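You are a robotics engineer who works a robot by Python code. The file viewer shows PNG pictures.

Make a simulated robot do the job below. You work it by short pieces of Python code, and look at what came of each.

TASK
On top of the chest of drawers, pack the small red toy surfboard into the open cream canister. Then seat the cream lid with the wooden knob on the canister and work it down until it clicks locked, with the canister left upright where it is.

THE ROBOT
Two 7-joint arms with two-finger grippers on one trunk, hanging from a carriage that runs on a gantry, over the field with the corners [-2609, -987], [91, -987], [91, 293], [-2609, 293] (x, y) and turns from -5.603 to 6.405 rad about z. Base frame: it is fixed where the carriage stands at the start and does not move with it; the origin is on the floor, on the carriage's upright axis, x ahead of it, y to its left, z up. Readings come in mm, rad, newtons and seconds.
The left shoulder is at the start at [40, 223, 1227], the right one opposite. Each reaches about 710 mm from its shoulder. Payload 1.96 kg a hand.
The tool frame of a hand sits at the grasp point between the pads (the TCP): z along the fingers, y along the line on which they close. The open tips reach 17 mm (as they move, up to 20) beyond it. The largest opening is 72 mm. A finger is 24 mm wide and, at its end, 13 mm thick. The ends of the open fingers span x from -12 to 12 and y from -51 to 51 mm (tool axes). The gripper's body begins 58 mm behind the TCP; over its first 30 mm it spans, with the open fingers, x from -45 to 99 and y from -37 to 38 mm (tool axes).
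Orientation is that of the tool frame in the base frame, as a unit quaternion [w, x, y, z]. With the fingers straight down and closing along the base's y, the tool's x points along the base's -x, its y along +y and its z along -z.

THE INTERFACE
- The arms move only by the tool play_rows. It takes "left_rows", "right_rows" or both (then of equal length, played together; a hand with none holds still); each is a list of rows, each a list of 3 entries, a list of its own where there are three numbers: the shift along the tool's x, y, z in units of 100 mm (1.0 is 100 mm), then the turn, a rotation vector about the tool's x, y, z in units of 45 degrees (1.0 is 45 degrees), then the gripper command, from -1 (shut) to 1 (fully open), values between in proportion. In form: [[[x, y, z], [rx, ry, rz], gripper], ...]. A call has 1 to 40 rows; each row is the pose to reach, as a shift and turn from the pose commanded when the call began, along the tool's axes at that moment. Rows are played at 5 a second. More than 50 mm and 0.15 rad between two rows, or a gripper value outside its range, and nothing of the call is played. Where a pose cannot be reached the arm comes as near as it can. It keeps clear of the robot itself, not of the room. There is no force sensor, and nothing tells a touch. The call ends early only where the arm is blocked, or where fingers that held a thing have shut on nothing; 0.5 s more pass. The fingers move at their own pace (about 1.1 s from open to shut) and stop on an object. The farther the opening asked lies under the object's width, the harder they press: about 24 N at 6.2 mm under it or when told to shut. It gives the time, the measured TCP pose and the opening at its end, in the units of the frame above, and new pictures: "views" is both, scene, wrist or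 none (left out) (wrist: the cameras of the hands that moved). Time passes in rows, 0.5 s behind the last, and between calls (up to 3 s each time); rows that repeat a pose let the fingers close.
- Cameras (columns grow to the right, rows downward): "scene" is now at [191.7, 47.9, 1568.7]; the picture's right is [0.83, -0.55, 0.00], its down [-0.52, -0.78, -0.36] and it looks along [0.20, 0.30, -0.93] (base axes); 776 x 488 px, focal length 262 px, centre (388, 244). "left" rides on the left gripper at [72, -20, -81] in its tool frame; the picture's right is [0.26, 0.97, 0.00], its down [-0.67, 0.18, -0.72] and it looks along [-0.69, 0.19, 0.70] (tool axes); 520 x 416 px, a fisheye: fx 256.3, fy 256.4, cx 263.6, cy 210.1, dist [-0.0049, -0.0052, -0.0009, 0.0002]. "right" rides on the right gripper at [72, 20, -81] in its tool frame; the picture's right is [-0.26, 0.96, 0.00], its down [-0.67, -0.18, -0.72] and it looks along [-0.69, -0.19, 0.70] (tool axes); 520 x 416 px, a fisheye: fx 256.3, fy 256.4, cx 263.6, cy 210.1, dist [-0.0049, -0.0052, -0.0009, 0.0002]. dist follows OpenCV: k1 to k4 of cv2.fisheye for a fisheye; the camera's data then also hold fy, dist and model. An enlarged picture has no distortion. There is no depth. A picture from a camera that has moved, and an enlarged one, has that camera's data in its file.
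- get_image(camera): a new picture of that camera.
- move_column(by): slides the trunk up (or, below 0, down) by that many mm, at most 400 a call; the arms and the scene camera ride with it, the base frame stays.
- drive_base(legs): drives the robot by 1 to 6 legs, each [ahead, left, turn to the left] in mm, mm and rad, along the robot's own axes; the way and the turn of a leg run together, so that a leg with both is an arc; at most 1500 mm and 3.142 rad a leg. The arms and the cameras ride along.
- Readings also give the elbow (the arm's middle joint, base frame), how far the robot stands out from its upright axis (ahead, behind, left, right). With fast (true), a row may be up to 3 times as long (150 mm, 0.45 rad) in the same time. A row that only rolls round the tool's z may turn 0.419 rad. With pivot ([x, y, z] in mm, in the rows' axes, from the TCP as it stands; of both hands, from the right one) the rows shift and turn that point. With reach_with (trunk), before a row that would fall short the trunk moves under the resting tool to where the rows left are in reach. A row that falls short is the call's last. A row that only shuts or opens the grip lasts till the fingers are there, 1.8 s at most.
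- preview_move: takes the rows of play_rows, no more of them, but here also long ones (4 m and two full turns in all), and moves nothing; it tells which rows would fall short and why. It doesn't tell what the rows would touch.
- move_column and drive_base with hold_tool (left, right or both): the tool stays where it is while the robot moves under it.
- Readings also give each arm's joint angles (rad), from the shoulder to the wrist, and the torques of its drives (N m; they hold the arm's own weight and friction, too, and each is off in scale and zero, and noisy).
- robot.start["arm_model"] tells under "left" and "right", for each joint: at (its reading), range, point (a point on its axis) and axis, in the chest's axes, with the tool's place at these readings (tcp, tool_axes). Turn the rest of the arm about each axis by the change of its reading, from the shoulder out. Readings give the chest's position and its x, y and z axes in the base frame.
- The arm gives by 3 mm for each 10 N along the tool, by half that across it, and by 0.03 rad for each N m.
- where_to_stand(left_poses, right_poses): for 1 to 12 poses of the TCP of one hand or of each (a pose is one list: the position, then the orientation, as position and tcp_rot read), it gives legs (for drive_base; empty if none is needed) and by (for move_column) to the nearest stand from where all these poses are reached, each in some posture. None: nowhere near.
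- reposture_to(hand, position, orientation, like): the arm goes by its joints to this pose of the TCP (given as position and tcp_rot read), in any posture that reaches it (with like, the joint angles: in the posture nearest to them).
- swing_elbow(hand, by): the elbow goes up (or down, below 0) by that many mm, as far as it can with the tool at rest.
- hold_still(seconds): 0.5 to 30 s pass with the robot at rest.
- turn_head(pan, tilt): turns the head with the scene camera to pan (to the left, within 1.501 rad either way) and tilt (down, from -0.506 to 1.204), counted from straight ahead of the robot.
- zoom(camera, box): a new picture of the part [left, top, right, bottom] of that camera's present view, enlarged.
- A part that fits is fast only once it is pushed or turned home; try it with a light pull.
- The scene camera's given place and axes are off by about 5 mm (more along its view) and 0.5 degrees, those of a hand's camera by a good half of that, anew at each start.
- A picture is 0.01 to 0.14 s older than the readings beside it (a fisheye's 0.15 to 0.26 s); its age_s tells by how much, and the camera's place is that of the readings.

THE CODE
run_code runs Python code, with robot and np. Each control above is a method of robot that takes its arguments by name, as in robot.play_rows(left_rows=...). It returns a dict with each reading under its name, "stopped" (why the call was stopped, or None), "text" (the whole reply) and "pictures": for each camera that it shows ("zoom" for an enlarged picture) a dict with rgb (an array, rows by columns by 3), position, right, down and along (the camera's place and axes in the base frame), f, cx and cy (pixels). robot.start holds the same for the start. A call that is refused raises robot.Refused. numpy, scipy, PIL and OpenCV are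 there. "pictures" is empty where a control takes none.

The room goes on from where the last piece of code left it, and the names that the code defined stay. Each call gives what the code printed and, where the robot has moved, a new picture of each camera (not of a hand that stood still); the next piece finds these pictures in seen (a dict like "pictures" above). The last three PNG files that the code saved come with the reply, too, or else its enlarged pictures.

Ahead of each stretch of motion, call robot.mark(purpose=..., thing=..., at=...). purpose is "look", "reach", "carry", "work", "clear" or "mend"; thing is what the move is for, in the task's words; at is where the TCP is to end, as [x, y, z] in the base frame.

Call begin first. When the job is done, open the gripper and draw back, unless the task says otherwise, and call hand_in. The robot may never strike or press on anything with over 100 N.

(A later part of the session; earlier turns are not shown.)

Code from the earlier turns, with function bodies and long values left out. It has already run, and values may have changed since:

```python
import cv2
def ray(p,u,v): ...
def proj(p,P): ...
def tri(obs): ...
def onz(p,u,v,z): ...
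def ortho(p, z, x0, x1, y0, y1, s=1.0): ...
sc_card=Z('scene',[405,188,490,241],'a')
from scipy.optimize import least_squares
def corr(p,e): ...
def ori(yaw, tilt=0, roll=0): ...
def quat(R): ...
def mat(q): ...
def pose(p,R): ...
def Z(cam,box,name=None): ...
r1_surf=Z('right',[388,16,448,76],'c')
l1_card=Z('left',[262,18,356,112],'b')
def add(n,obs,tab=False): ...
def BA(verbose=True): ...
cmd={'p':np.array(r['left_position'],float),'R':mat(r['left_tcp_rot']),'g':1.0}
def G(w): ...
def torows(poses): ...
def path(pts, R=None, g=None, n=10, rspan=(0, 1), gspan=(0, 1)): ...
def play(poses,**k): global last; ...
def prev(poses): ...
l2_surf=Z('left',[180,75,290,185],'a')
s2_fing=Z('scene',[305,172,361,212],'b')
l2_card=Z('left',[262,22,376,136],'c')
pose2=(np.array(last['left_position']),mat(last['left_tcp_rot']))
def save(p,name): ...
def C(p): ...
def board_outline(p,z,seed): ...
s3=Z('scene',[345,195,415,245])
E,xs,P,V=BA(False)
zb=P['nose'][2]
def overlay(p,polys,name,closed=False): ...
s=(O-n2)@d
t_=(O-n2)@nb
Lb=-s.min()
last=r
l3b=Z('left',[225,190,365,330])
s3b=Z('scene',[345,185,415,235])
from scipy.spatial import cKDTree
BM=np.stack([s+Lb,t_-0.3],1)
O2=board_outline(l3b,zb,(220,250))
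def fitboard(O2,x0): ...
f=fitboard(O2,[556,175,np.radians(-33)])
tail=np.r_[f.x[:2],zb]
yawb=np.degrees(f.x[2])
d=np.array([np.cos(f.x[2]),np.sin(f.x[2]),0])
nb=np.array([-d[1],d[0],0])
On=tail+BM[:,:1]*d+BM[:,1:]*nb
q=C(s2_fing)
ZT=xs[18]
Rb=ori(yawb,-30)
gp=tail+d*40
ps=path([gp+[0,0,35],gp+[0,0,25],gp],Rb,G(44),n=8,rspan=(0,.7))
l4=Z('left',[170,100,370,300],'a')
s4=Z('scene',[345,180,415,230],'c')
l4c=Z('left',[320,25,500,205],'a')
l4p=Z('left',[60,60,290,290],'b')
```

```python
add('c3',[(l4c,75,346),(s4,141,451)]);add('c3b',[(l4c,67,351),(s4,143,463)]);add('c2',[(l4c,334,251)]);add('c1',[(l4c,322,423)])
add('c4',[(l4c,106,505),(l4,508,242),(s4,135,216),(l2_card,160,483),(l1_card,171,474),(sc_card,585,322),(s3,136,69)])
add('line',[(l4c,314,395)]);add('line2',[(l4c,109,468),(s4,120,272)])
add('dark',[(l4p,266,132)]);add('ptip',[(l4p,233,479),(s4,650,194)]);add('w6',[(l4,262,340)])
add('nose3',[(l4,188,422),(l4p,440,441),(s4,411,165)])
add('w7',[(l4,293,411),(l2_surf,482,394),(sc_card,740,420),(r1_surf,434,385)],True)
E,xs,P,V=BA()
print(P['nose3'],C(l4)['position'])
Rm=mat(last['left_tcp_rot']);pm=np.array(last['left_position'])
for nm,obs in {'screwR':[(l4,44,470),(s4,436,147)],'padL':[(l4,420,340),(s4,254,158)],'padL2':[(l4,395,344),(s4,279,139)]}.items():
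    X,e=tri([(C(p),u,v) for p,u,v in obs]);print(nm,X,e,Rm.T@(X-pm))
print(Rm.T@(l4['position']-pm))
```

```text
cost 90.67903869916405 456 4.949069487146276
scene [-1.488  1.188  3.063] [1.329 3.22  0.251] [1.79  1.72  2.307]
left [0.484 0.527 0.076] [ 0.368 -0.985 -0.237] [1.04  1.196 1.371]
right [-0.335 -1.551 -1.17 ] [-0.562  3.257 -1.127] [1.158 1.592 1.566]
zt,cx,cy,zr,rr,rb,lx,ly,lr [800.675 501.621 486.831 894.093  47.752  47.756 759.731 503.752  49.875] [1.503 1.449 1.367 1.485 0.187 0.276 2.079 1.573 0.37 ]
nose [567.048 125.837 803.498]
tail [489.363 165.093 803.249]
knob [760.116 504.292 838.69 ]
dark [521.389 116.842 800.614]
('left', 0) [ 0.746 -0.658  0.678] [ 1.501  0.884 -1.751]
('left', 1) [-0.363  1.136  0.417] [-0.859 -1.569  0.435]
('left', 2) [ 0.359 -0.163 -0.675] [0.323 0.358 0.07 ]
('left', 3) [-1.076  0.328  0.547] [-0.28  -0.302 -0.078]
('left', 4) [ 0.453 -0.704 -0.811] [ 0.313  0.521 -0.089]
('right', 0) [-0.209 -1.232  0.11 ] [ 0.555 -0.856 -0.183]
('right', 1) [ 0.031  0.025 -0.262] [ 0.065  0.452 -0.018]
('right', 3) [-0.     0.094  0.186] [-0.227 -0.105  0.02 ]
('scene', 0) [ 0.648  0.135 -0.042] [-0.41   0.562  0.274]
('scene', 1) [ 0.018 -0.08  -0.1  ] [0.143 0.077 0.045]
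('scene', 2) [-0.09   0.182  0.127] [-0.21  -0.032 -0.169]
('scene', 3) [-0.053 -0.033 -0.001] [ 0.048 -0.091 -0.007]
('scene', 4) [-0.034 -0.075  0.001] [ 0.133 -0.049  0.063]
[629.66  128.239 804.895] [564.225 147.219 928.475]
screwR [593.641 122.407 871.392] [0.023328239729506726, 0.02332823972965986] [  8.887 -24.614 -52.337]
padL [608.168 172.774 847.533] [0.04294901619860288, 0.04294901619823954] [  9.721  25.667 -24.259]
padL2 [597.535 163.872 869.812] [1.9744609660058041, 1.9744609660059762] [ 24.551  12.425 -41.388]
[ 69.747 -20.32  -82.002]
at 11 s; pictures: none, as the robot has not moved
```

```python
gp2=gp+[0,0,-1.2]
r=play([(gp2,Rb,G(36)),(gp2,Rb,G(28)),(gp2,Rb,G(20)),(gp2,Rb,-1)])
l5=Z('left',[170,90,370,290],'a');s5=Z('scene',[345,180,415,230],'c')
```

```text
t: 12.8
view 5 cmd [591.477 153.852 822.782] meas [592.5, 151.9, 822.7] diff [ 1.023 -1.952 -0.082] rot err deg [0.091 0.159 0.01 ] w 0.0
q [1.845, 0.389, -0.3, 1.159, -0.459, -1.169, 0.354] tau [10.45, -1.75, -0.12, -3.21, -0.2, -0.16, -0.08] elbow [509.2, 205.1, 1164.0] chest [84.4, 280.4, 1127.0]
at 13 s; pictures: scene, left, a.png, c.png
```

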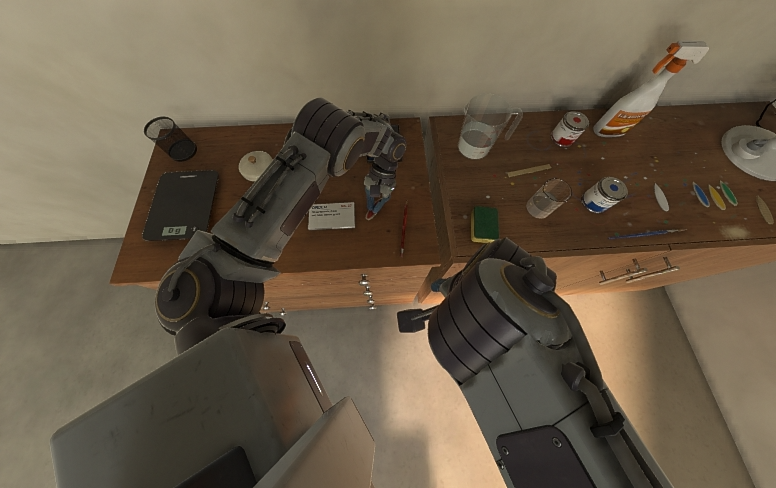

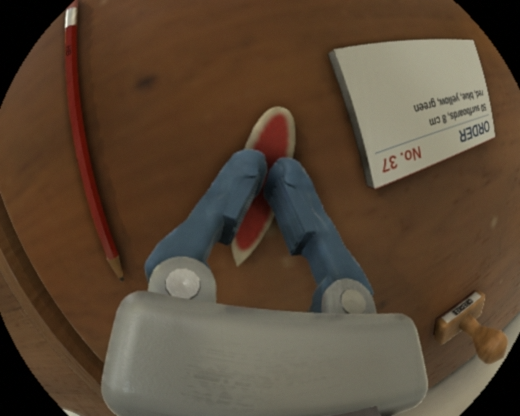

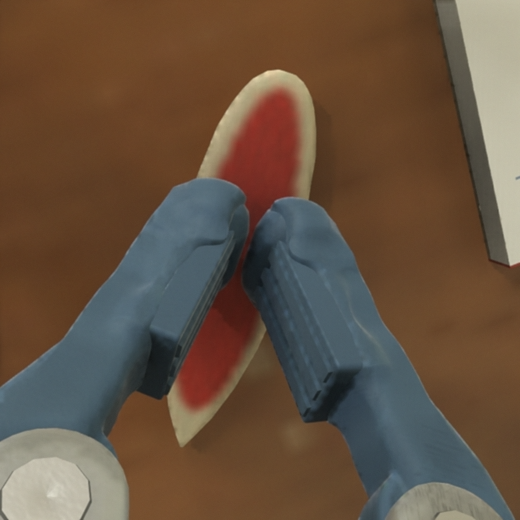

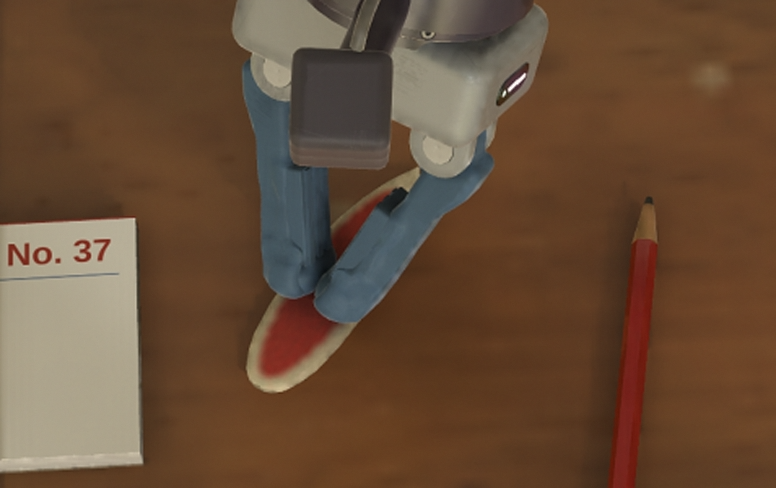

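```python
gp3=gp+[0,0,-7.5]
robot.mark(purpose='mend',thing='small red toy surfboard',at=gp3.tolist())
up=gp+[0,0,1]
r=play([(up,Rb,G(15)),(up,Rb,G(30)),(up,Rb,G(44)),(up+[0,0,-.3],Rb,G(44)),(gp+[0,0,-1.5],Rb,G(44)),(gp+[0,0,-5],Rb,G(44)),(gp3,Rb,G(44))])
l6=Z('left',[170,90,370,290],'a');s6=Z('scene',[345,180,415,230],'c')
```

```text
t: 15.3
view 6 cmd [591.477 153.852 816.482] meas [591.6, 154.5, 821.4] diff [0.123 0.648 4.918] rot err deg [ 0.268  0.369 -0.033] w 44.0
q [1.836, 0.391, -0.295, 1.152, -0.457, -1.171, 0.353] tau [7.03, -1.01, -0.33, -4.08, 0.62, 2.28, -0.12] elbow [507.8, 204.7, 1161.2] chest [83.2, 279.3, 1126.8]
at 15 s; pictures: scene, left, a.png, c.png
```

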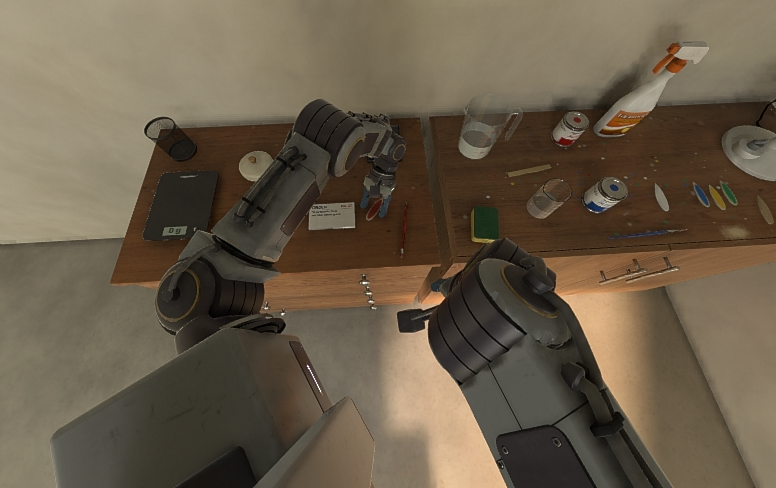

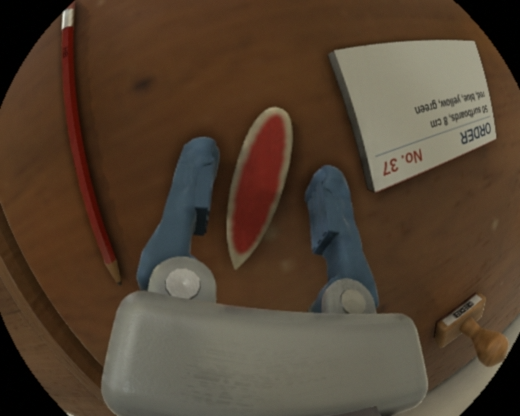

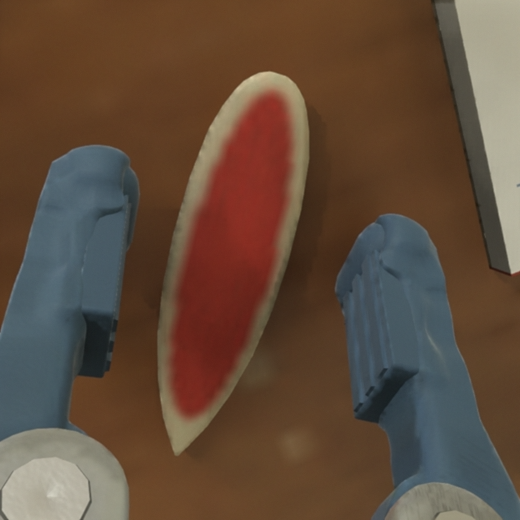

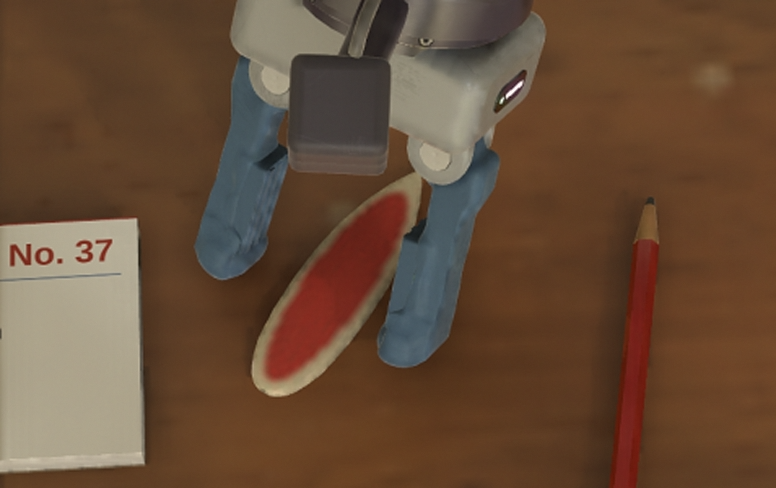

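```python
gp4=gp.copy();gp4[2]=819.2
r=play([(gp4,Rb,G(38)),(gp4,Rb,G(31)),(gp4,Rb,G(25)),(gp4,Rb,G(19.5)),(gp4,Rb,G(19.5))])
l7=Z('left',[170,90,370,290],'a');s7=Z('scene',[345,180,415,230],'c')
```

```text
STOPPED t: 17.2
left_position: [591.1, 152.7, 820.9]
left_tcp_rot: [-0.25, 0.271, 0.927, 0.073]
left_gripper_width: 24.9
left_joint angles: [1.841, 0.391, -0.3, 1.157, -0.457, -1.166, 0.349]
left_joint torques: [12.27, -2.35, -0.61, -3.21, -0.33, -0.6, -0.06]
left_elbow: [507.8, 204.7, 1161.2]
right_position: [270.4, 29.1, 1060.2]
right_tcp_rot: [0.001, 0.499, 0.867, 0.0]
right_gripper_width: 72.2
right_joint angles: [2.485, -0.098, 1.223, 1.634, 1.028, -0.876, 0.246]
right_joint torques: [9.41, 6.18, 2.88, -4.15, 0.03, -0.05, 0.02]
right_elbow: [38.4, 19.4, 1325.0]
left joints allow a turn about the tool's z of: [4.189, -4.189]
trunk travel left (down, up): [-449.0, 391.0]
robot x, y, heading: [85.5, 279.1, -1.044]
stands out: [493.0, 94.0, 463.0, 278.0]
chest position: [84.5, 280.1, 1125.7]
chest axes: [[0.5006, -0.8657, 0.0001], [0.8657, 0.5006, 0.0001], [-0.0001, 0.0001, 1.0]]
head pan, tilt: [0.984, 1.197]
stopped in row 3 (left hand): the held thing left the tool; the commanded pose is now the measured one
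t: 17.2
view 7 cmd [591.477 153.852 819.2  ] meas [591.1, 152.7, 820.9] diff [-0.377 -1.152  1.7  ] rot err deg [0.091 0.159 0.01 ] w 24.9
q [1.841, 0.391, -0.3, 1.157, -0.457, -1.166, 0.349] tau [12.27, -2.35, -0.61, -3.21, -0.33, -0.6, -0.06] elbow [507.8, 204.7, 1161.2] chest [84.5, 280.1, 1125.7]
at 17 s; pictures: scene, left, a.png, c.png
```

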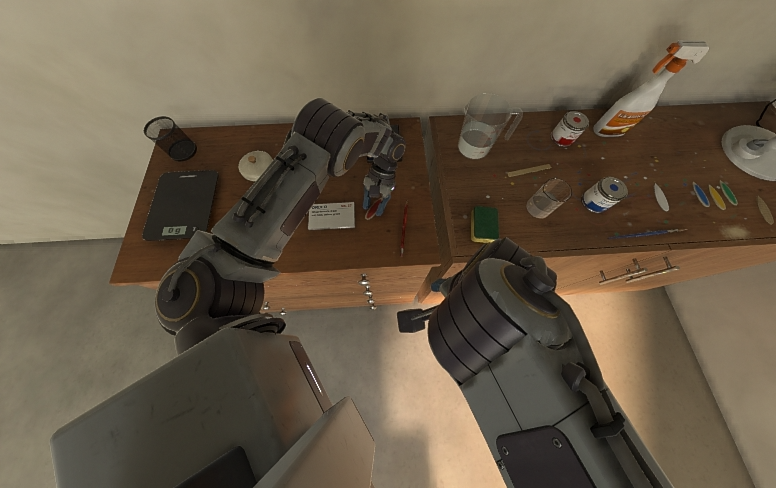

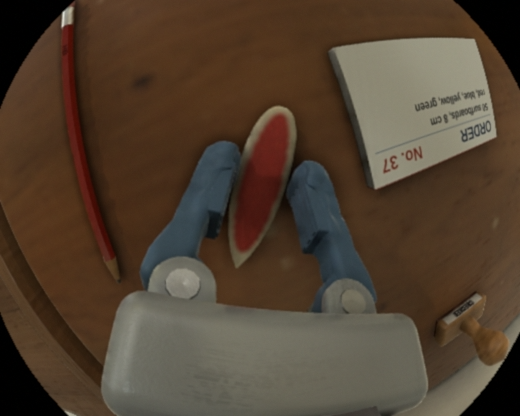

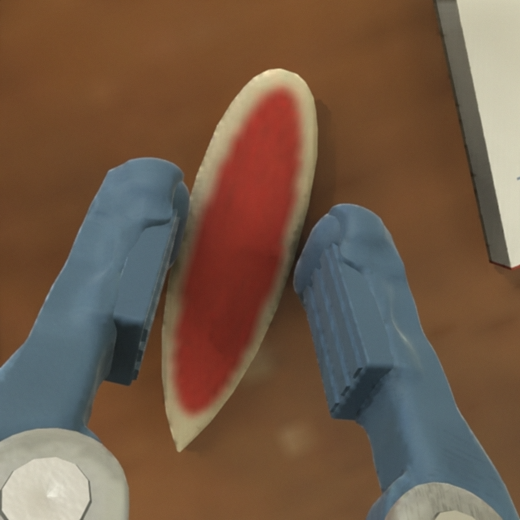

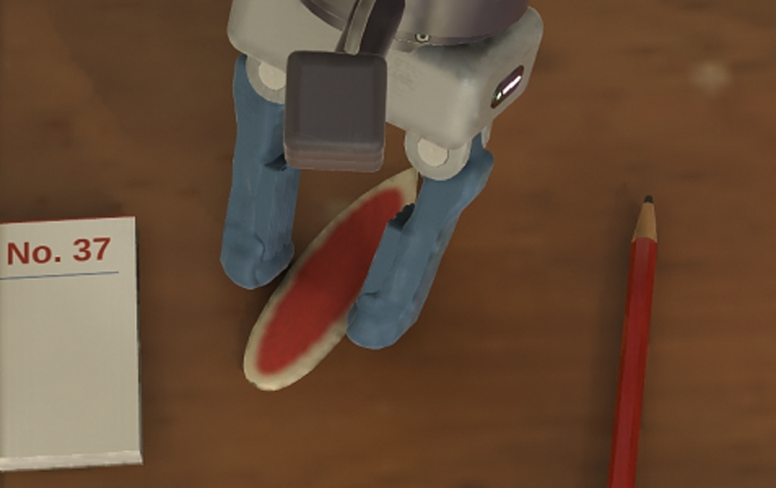

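```python
cmd['p']=np.array([591.3,153.1,821.3]);cmd['R']=mat(last['left_tcp_rot']);cmd['g']=G(25)
p_=cmd['p']+[0,0,-2.2];R_=cmd['R']
r=play([(p_,R_,G(25)),(p_,R_,G(25)),(p_,R_,G(17))])
l8=Z('left',[170,90,370,290],'a');s8=Z('scene',[345,180,415,230],'c')
```

```text
t: 18.4
view 8 cmd [591.3 153.1 819.1] meas [593.5, 153.2, 821.1] diff [2.2 0.1 2. ] rot err deg [ 0.101  0.347 -0.006] w 18.4
q [1.836, 0.394, -0.293, 1.145, -0.457, -1.178, 0.351] tau [9.22, -2.28, -0.29, -3.39, 0.11, 0.9, -0.09] elbow [507.2, 206.2, 1163.0] chest [84.8, 280.2, 1126.0]
at 18 s; pictures: scene, left, a.png, c.png
```

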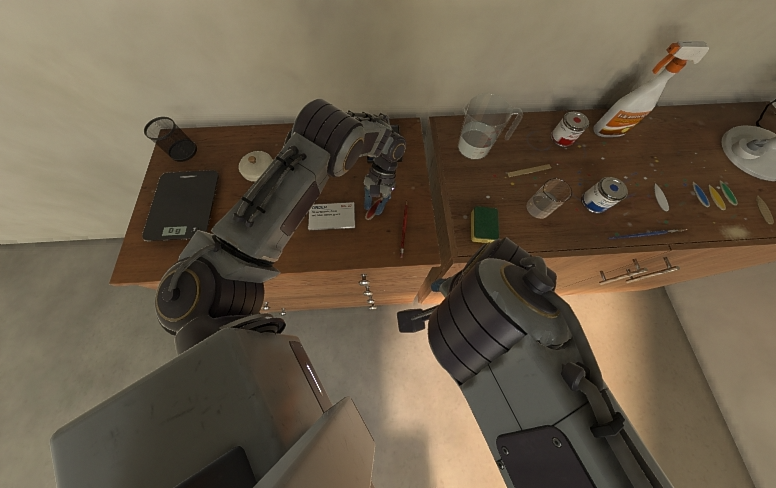

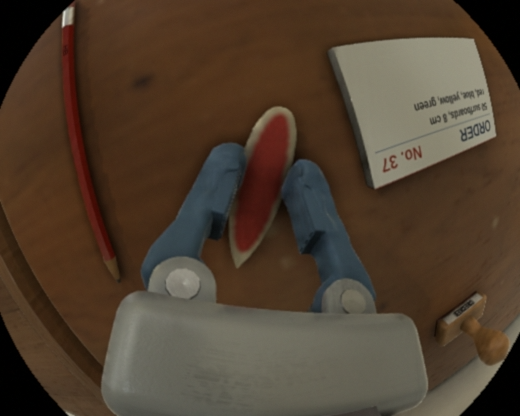

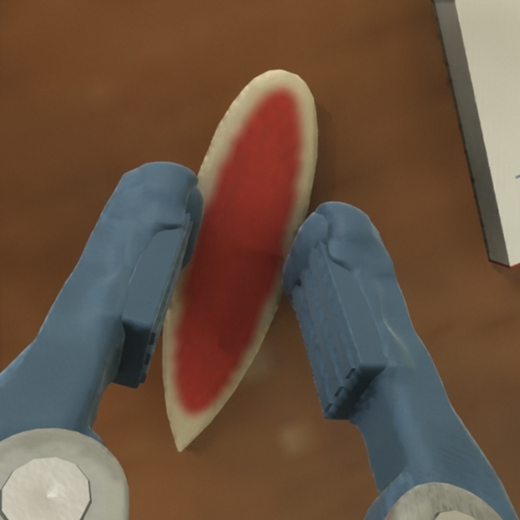

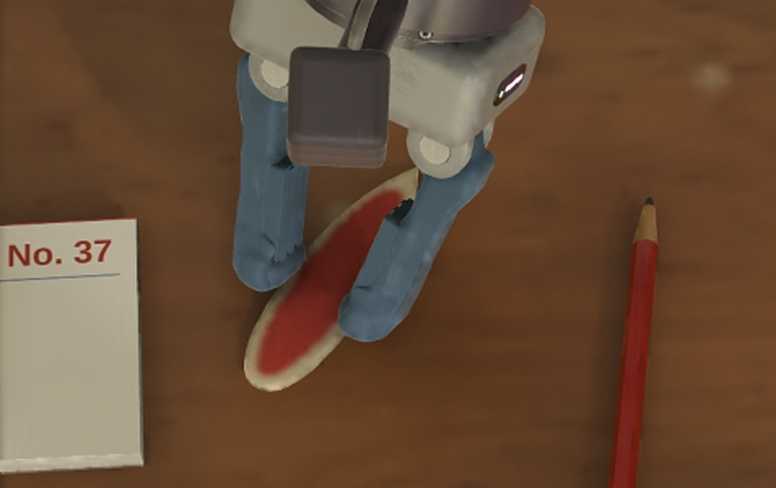

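```python
l8b=Z('left',[215,135,315,235],'a');s8b=Z('scene',[357,194,399,222],'b');r8=Z('right',[455,60,485,100],'c')
print(r8['f'],r8['cx'],r8['cy'])
```

```text
1167.5 -1193.7 1183.4
at 18 s; pictures: a.png, b.png, c.png
```

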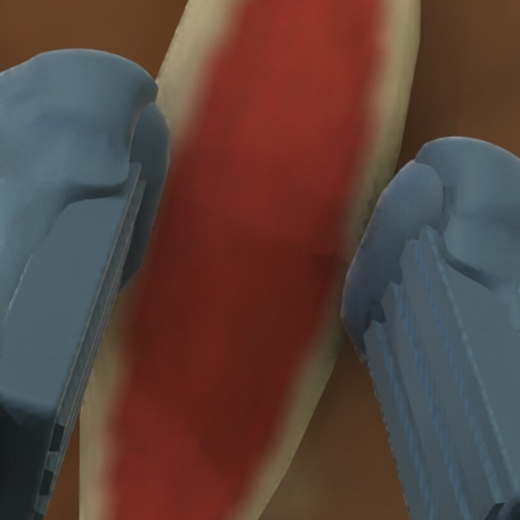

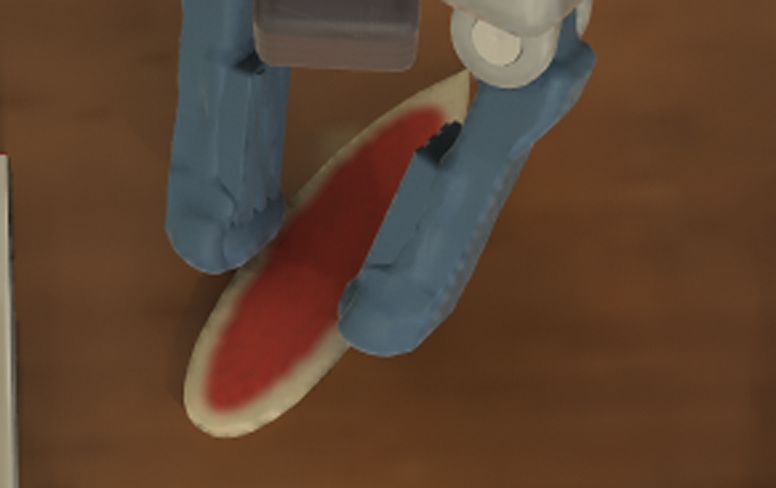

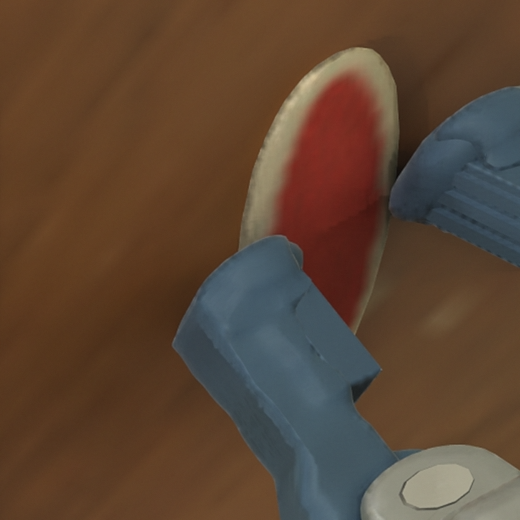

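```python
robot.mark(purpose='carry',thing='small red toy surfboard',at=[501,486,845])
r=play(path([cmd['p']+[0,0,16]],n=4))
l9=Z('left',[170,90,370,290],'a');s9=Z('scene',[345,180,415,230],'b');r9=Z('right',[455,60,485,100],'c')
```

```text
t: 19.8
view 9 cmd [591.3 153.1 835.1] meas [592.2, 153.9, 834.5] diff [ 0.9  0.8 -0.6] rot err deg [-0.047  0.129  0.143] w 16.5
q [1.89, 0.384, -0.321, 1.194, -0.461, -1.176, 0.346] tau [11.85, -2.61, -0.42, -3.73, -0.26, -0.64, -0.06] elbow [507.0, 206.7, 1174.9] chest [84.3, 280.2, 1125.9]
at 20 s; pictures: scene, left, a.png, b.png, c.png
```

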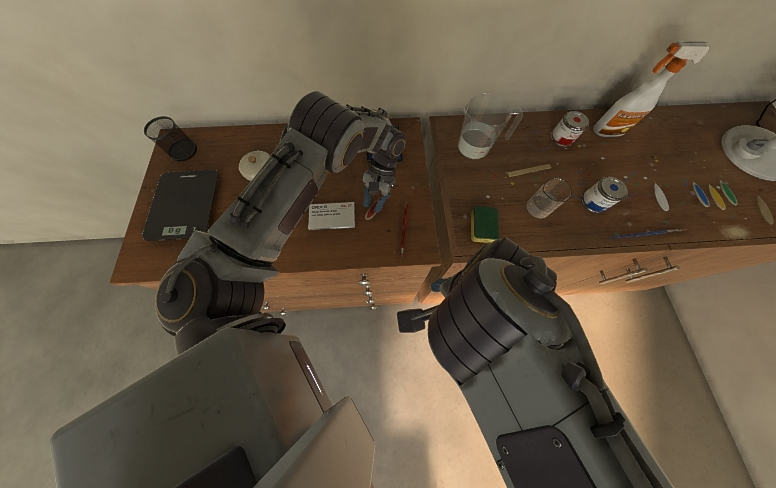

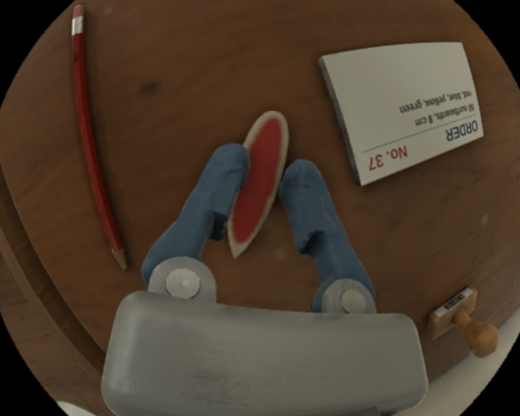

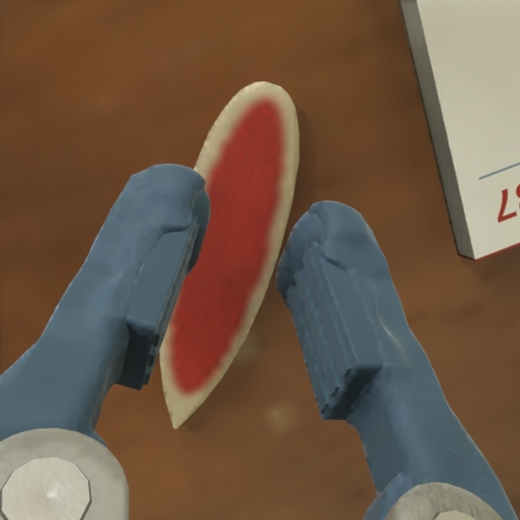

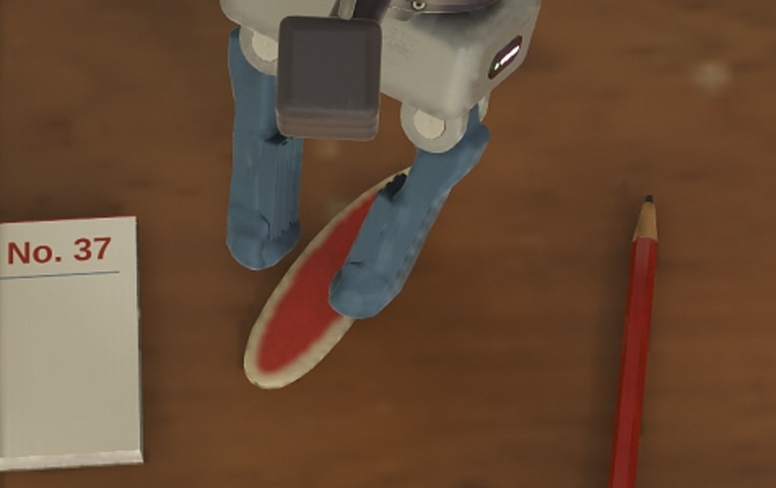

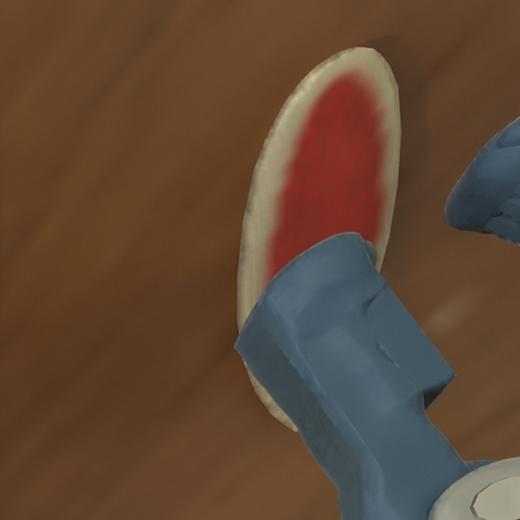

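```python
def virt(p,target,up,fov_mm=80,n=700,cor=True):
    q=C(p) if cor else p
    a=np.array(target,float)-q['position'];D=np.linalg.norm(a);a/=D
    dn=-(np.array(up)-a*(a@up));dn/=np.linalg.norm(dn);rt=np.cross(dn,a)
    f=n*D/fov_mm
    U,Vv=np.meshgrid(np.arange(n)+.5-n/2,np.arange(n)+.5-n/2)
    X=q['position']+100*(a+U.reshape(-1,1)/f*rt+Vv.reshape(-1,1)/f*dn)
    uv=(proj(q,X)-.5).astype(np.float32)
    im=cv2.remap(p['rgb'],uv[:,0].reshape(n,n),uv[:,1].reshape(n,n),cv2.INTER_CUBIC)
    return dict(rgb=im,position=q['position'],right=rt,down=dn,along=a,f=f,cx=n/2,cy=n/2,cam='virt',view=p['view'])
_C=lambda p: corr(p,E[p['cam']]+V.get((p['cam'],p['view']),0))
def C(p): return p if p['cam']=='virt' else _C(p)
tcp=np.array([591.6,153.3,835.]);Rt=cmd['R']
r9b=Z('right',[462,62,494,100])
v=virt(r9b,tcp,-Rt[:,2],70);print(Rt.T@v['along'])
v['rgb']=np.clip(v['rgb']*1.6,0,255).astype(np.uint8)
g=[tcp+Rt@[x,y,20] for x in np.linspace(-12,12,7) for y in (-8.25,8.25)]+[tcp]
g2=[tcp+Rt@[0,y,z] for z in np.linspace(0,20,11) for y in (-8.25,8.25)]
overlay(v,[np.array(g),np.array(g2)],'a')
s9b=Z('scene',[357,190,399,218])
v2=virt(s9b,tcp,-Rt[:,2],70);print(Rt.T@v2['along']);v2['rgb']=np.clip(v2['rgb']*1.6,0,255).astype(np.uint8)
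overlay(v2,[np.array(g),np.array(g2)],'b')
l9b=Z('left',[270,152,335,217]);save(np.clip(l9b['rgb']*1.5,0,255).astype(np.uint8),'c')
```

```text
[-0.824  0.489  0.285]
[-0.793  0.289  0.536]
at 20 s; pictures: a.png, b.png, c.png
```

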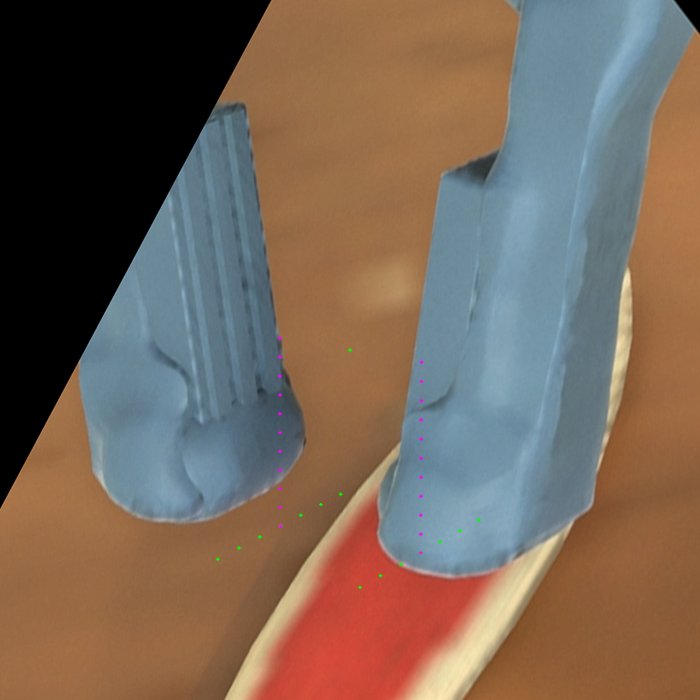

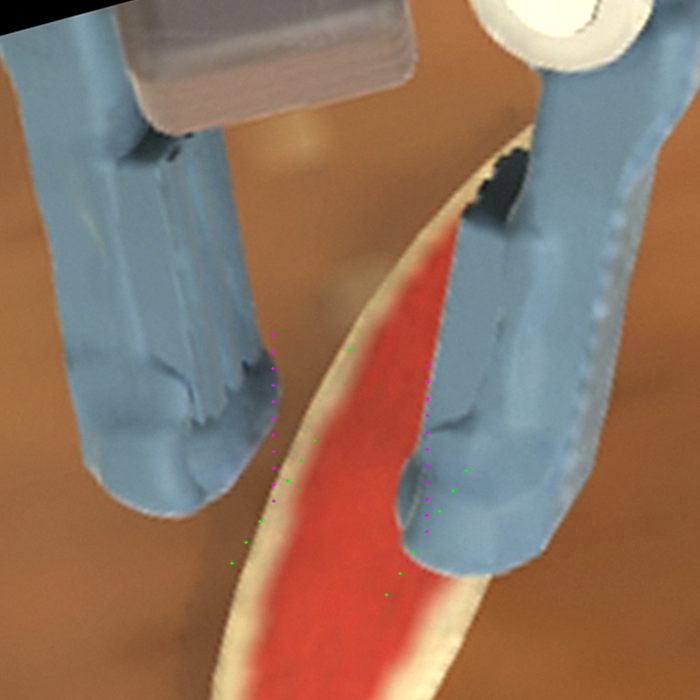

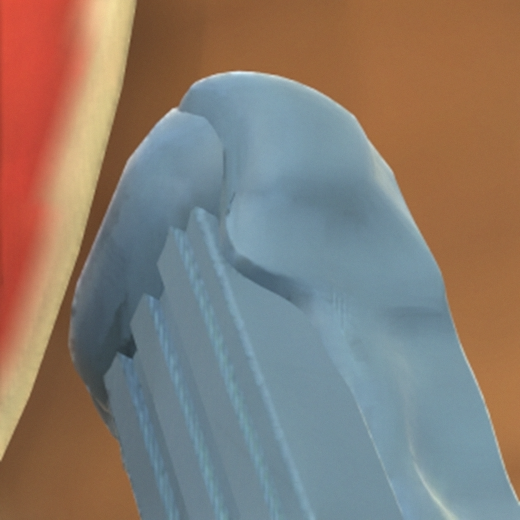

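```python
ZT=800.5;zb=803.3
def redmask(p,seed):
    im=p['rgb'].astype(float);m=((im[...,0]/(im[...,1]+1)>2.1)).astype(np.uint8)
    m=cv2.morphologyEx(m,cv2.MORPH_OPEN,np.ones((5,5)))
    n,l=cv2.connectedComponents(m);m=(l==l[seed[1],seed[0]]).astype(np.uint8)
    return max(cv2.findContours(m,cv2.RETR_EXTERNAL,cv2.CHAIN_APPROX_NONE)[0],key=len)[:,0]
for p,n_,t_ in ((l9,(176,429),(264,82)),(s8b,(468,69),(212,433)),(l8,(180,452),(281,70))):
    a=onz(C(p),*n_,zb);b=onz(C(p),*t_,zb);print(a,b,np.linalg.norm(a-b),np.degrees(np.arctan2(*(a-b)[1::-1])))
a=onz(C(l9),176,429,zb);b=onz(C(l9),264,82,zb)
a=(a+onz(C(s8b),468,69,zb))/2;b=(b+onz(C(s8b),212,433,zb))/2
d=(a-b)/np.linalg.norm(a-b);yawb=np.degrees(np.arctan2(d[1],d[0]));tail=b
gv=tail+d*39;gv[2]=818.6;Rv=ori(yawb)
print(gv,yawb)
robot.mark(purpose='mend',thing='small red toy surfboard',at=gv.tolist())
r=play(path([gv+[0,0,16],gv],Rv,G(36),n=9,rspan=(0,.72),gspan=(0,.35)))
l10=Z('left',[170,90,370,290],'a');s10=Z('scene',[345,180,415,230],'b');r10=Z('right',[455,60,485,100],'c')
```

```text
[632.831 127.361 803.3  ] [560.598 176.499 803.3  ] 87.36259900017627 -34.22664716866063
[630.459 126.409 803.3  ] [559.167 175.599 803.3  ] 86.61495974784495 -34.60486905689253
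[631.429 127.249 803.3  ] [559.846 176.556 803.3  ] 86.92190085283363 -34.55927738196822
[592.056 154.007 818.6  ] -34.41494543739878
t: 22.0
view 10 cmd [592.056 154.007 818.6  ] meas [592.2, 156.1, 820.1] diff [0.144 2.093 1.5  ] rot err deg [ 0.177  0.185 -0.026] w 36.7
q [2.072, 0.154, -0.503, 1.747, -0.389, -0.335, 0.194] tau [9.88, -2.27, -1.87, -2.28, 0.19, 0.31, -0.09] elbow [460.0, 180.3, 1228.3] chest [84.4, 280.2, 1126.0]
at 22 s; pictures: scene, left, a.png, b.png, c.png
```

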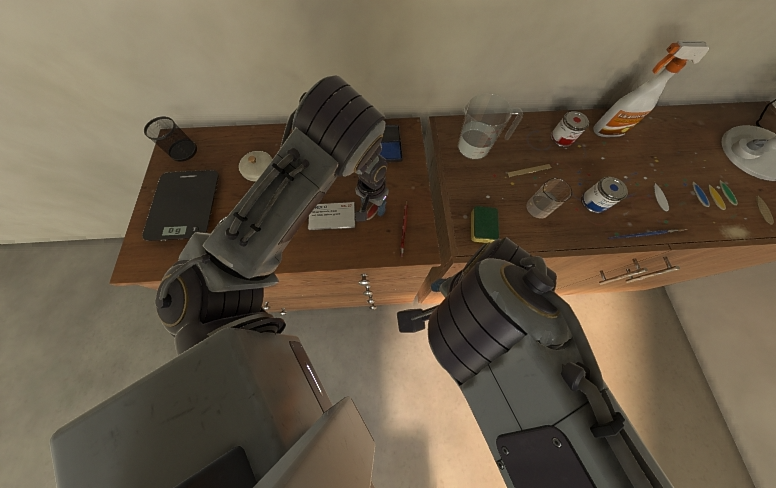

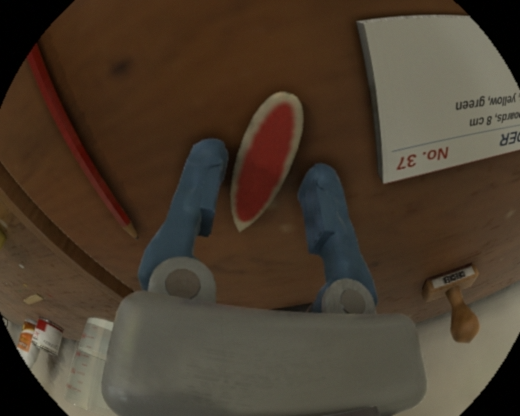

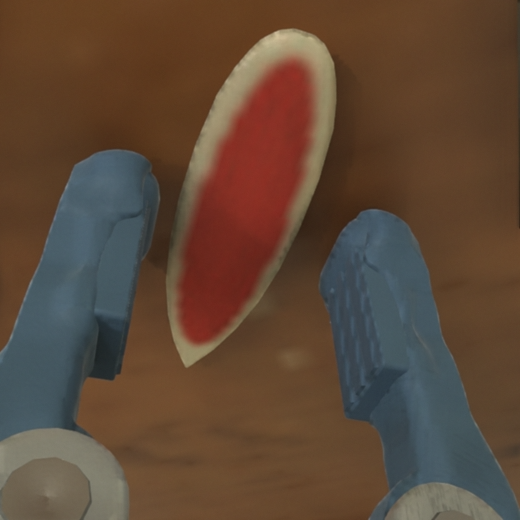

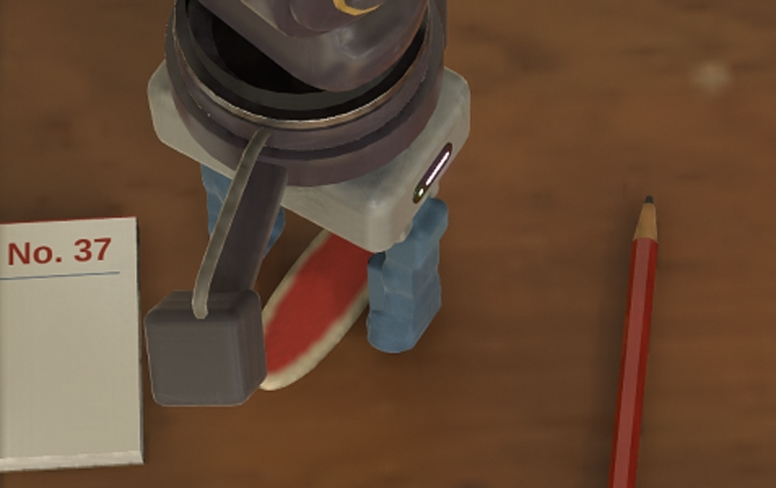

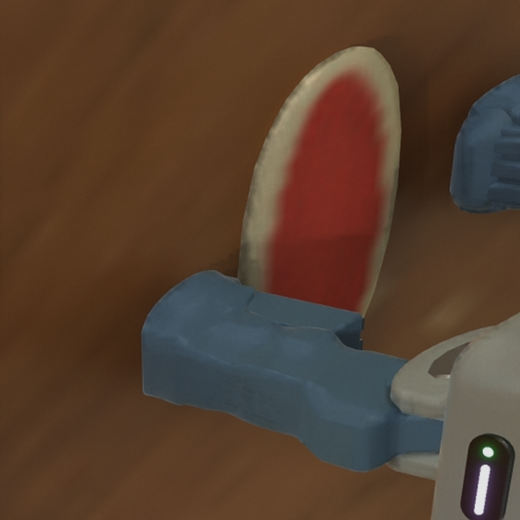

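```python
p_=cmd['p']+[0,0,-0.9]+Rv@[0,-0.8,0]
r=play([(p_,Rv,G(30)),(p_,Rv,G(18))])
l11=Z('left',[200,80,340,240],'a');s11=Z('scene',[345,180,415,230],'b');r11=Z('right',[455,60,485,100],'c')
```

```text
t: 23.2
view 11 cmd [591.604 153.347 817.7  ] meas [593.8, 153.2, 820.8] diff [ 2.196 -0.147  3.1  ] rot err deg [-0.219  0.068 -0.026] w 19.3
q [2.073, 0.155, -0.503, 1.747, -0.391, -0.333, 0.192] tau [7.16, -1.61, -0.58, -1.54, -0.11, 0.19, -0.08] elbow [458.4, 181.3, 1227.7] chest [85.2, 280.5, 1126.2]
at 23 s; pictures: scene, left, a.png, b.png, c.png
```

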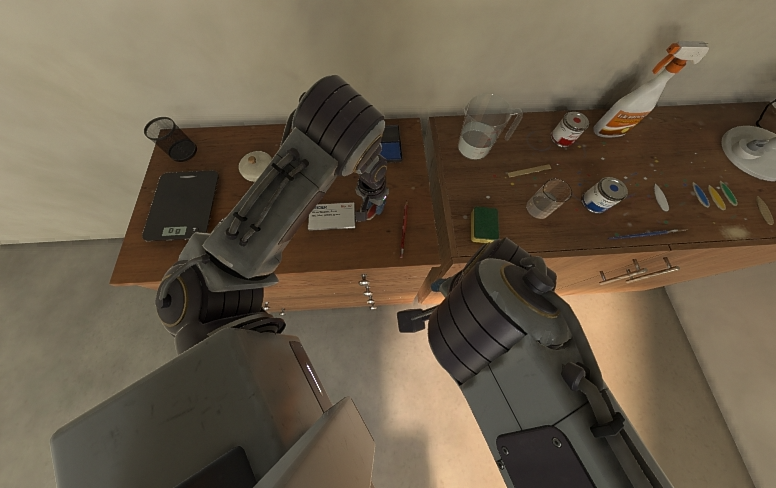

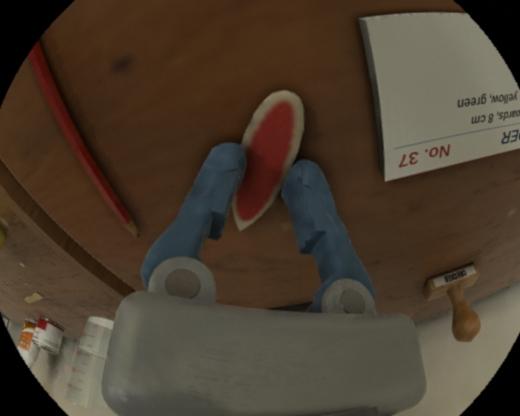

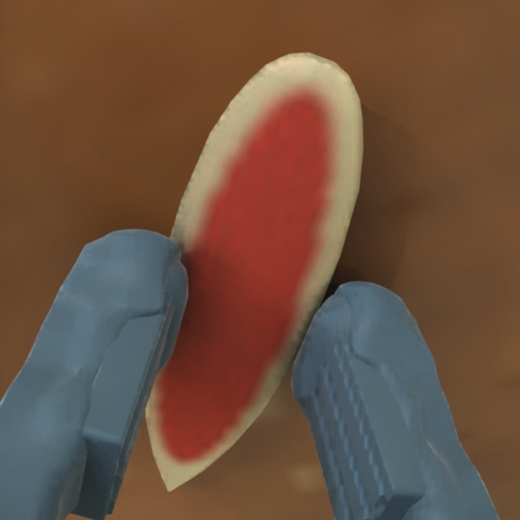

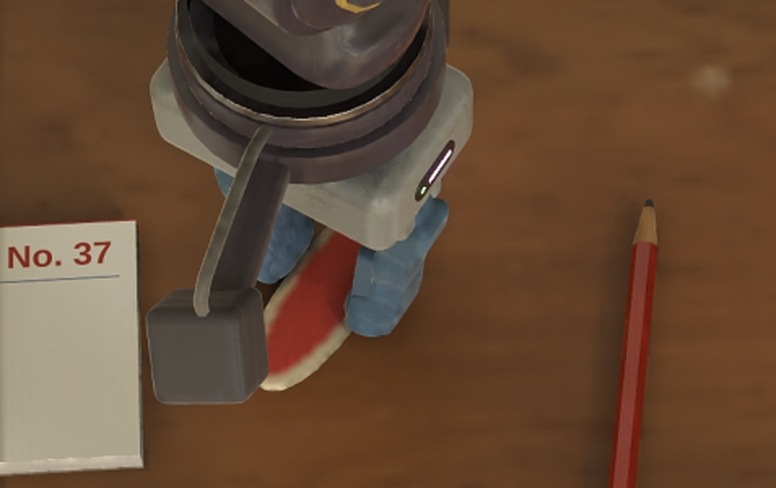

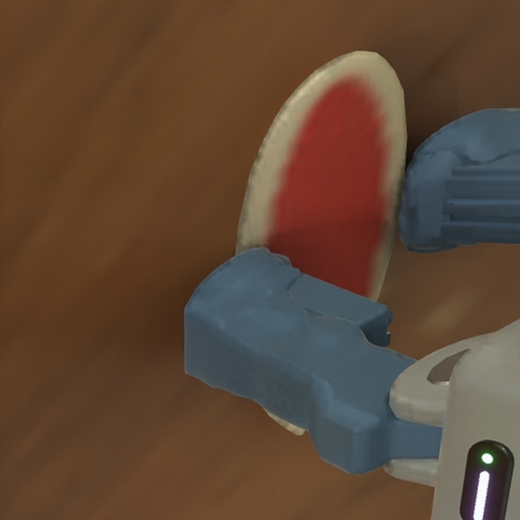

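```python
r=play([(cmd['p'],Rv,G(14.5))])
l12=Z('left',[200,80,340,240],'a');s12=Z('scene',[345,180,415,230],'b');r12=Z('right',[455,60,485,100],'c')
```

```text
STOPPED t: 24.2
left_position: [594.0, 153.1, 821.7]
left_tcp_rot: [0.0, 0.296, 0.955, -0.002]
left_gripper_width: 12.4
left_joint angles: [2.079, 0.152, -0.501, 1.749, -0.389, -0.335, 0.194]
left_joint torques: [10.19, -2.98, -1.44, -2.25, -0.04, -0.07, -0.05]
left_elbow: [461.1, 179.5, 1229.5]
right_position: [269.8, 30.7, 1060.0]
right_tcp_rot: [0.001, 0.499, 0.867, 0.0]
right_gripper_width: 72.2
right_joint angles: [2.485, -0.098, 1.223, 1.634, 1.028, -0.876, 0.246]
right_joint torques: [9.19, 6.21, 2.88, -4.27, 0.02, -0.09, 0.02]
right_elbow: [39.3, 18.9, 1321.2]
left joints allow a turn about the tool's z of: [3.665, -3.316]
trunk travel left (down, up): [-449.0, 391.0]
robot x, y, heading: [85.5, 279.1, -1.044]
stands out: [413.0, 94.0, 421.0, 278.0]
chest position: [84.5, 280.1, 1126.7]
chest axes: [[0.5007, -0.8656, 0.0001], [0.8656, 0.5007, 0.0002], [-0.0002, 0.0, 1.0]]
head pan, tilt: [0.984, 1.197]
stopped in row 1 (left hand): the held thing left the tool; the commanded pose is now the measured one
t: 24.2
view 12 cmd [591.604 153.347 817.7  ] meas [594.0, 153.1, 821.7] diff [ 2.396 -0.247  4.   ] rot err deg [-0.219  0.068 -0.026] w 12.4
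q [2.079, 0.152, -0.501, 1.749, -0.389, -0.335, 0.194] tau [10.19, -2.98, -1.44, -2.25, -0.04, -0.07, -0.05] elbow [461.1, 179.5, 1229.5] chest [84.5, 280.1, 1126.7]
at 24 s; pictures: scene, left, a.png, b.png, c.png
```

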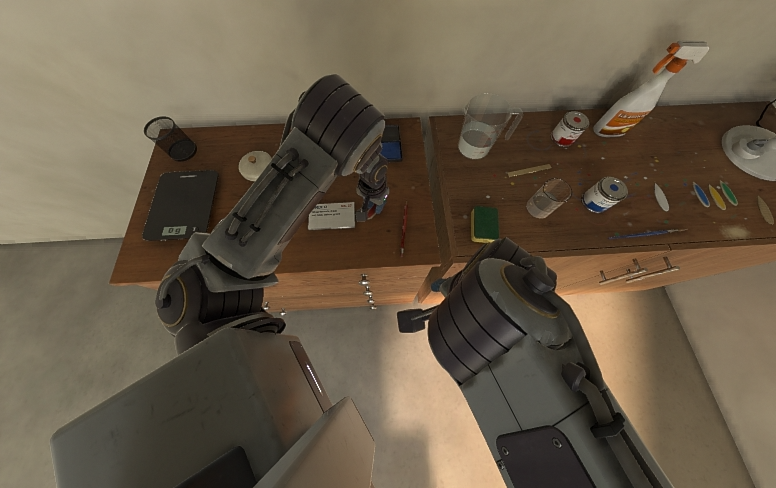

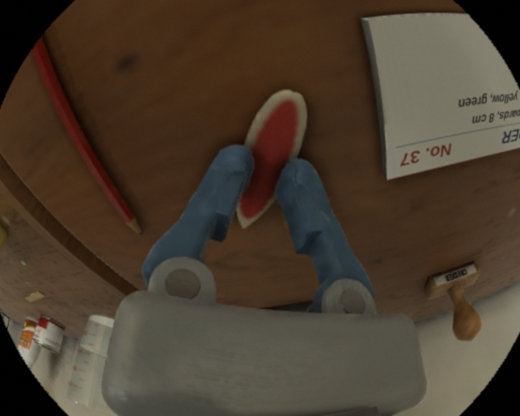

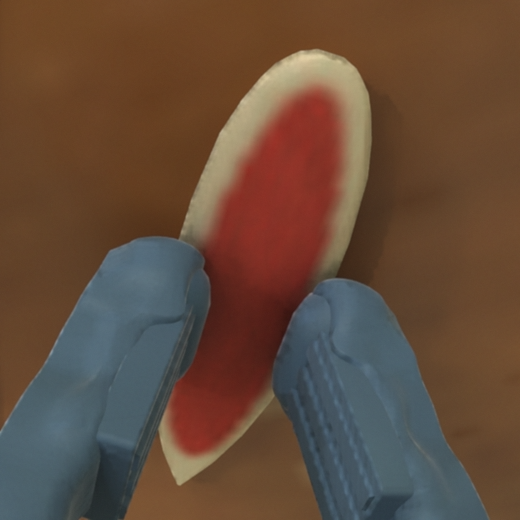

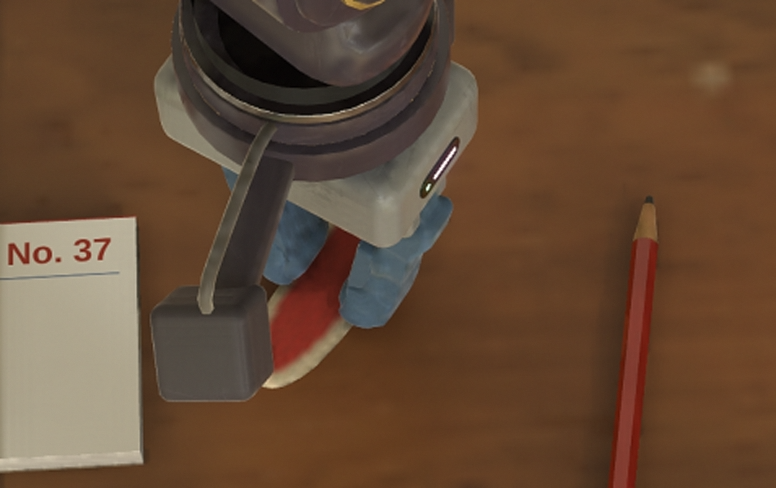

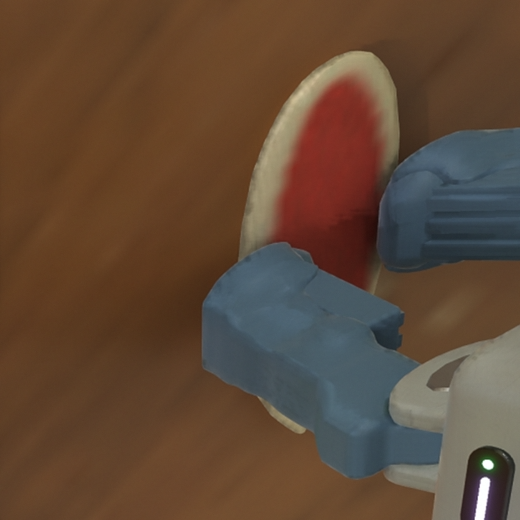

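```python
cmd['p']=np.array([593.6,153.1,821.7]);cmd['R']=mat(last['left_tcp_rot']);cmd['g']=G(13)
se=Z('scene',[310,235,440,317],'a');re=Z('right',[340,0,440,110],'b')
for y in (160,220):
  for tl in (20,30,40):
    print(y,tl,end=' ')
    prev([([520,154,820],ori(0),0),([430,y,820],ori(0),0),([400,y,812],ori(0,tl),0),([400,y,860],ori(0,tl),0),([450,340,960],ori(0,tl/2),0),([490,487,970],ori(0),0),([490,487,850],ori(0),0)])
```

```text
160 20 left hand would fall short: row 5, 6, 7 (row 5: joint 4 at its end (1 is at the shoulder); short by 204.0 mm and 0.175 rad; another posture of the arm reaches the last pose; with reach_with the robot looks for a place from which the rows are in reach)
160 30 left hand would fall short: row 5, 6, 7 (row 5: joint 4 at its end (1 is at the shoulder); short by 200.0 mm and 0.244 rad; another posture of the arm reaches the last pose; with reach_with the robot looks for a place from which the rows are in reach)
160 40 left hand would fall short: row 5, 6, 7 (row 5: joint 4, 5 at its end (1 is at the shoulder); short by 192.0 mm and 0.314 rad; another posture of the arm reaches the last pose; with reach_with the robot looks for a place from which the rows are in reach)
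220 20 left hand would fall short: row 3, 4, 5, 6, 7 (row 3: joint 2, 4 at its end (1 is at the shoulder); short by 18.0 mm and 0.209 rad; another posture of the arm reaches the last pose; with reach_with the robot looks for a place from which the rows are in reach)
220 30 left hand would fall short: row 3, 4, 5, 6, 7 (row 3: joint 2, 4 at its end (1 is at the shoulder); short by 22.0 mm and 0.367 rad; another posture of the arm reaches the last pose; with reach_with the robot looks for a place from which the rows are in reach)
220 40 left hand would fall short: row 3, 4, 5, 6, 7 (row 3: joint 2, 4 at its end (1 is at the shoulder); short by 24.0 mm and 0.524 rad; another posture of the arm reaches the last pose; with reach_with the robot looks for a place from which the rows are in reach)
at 24 s; pictures: scene, a.png, b.png
```

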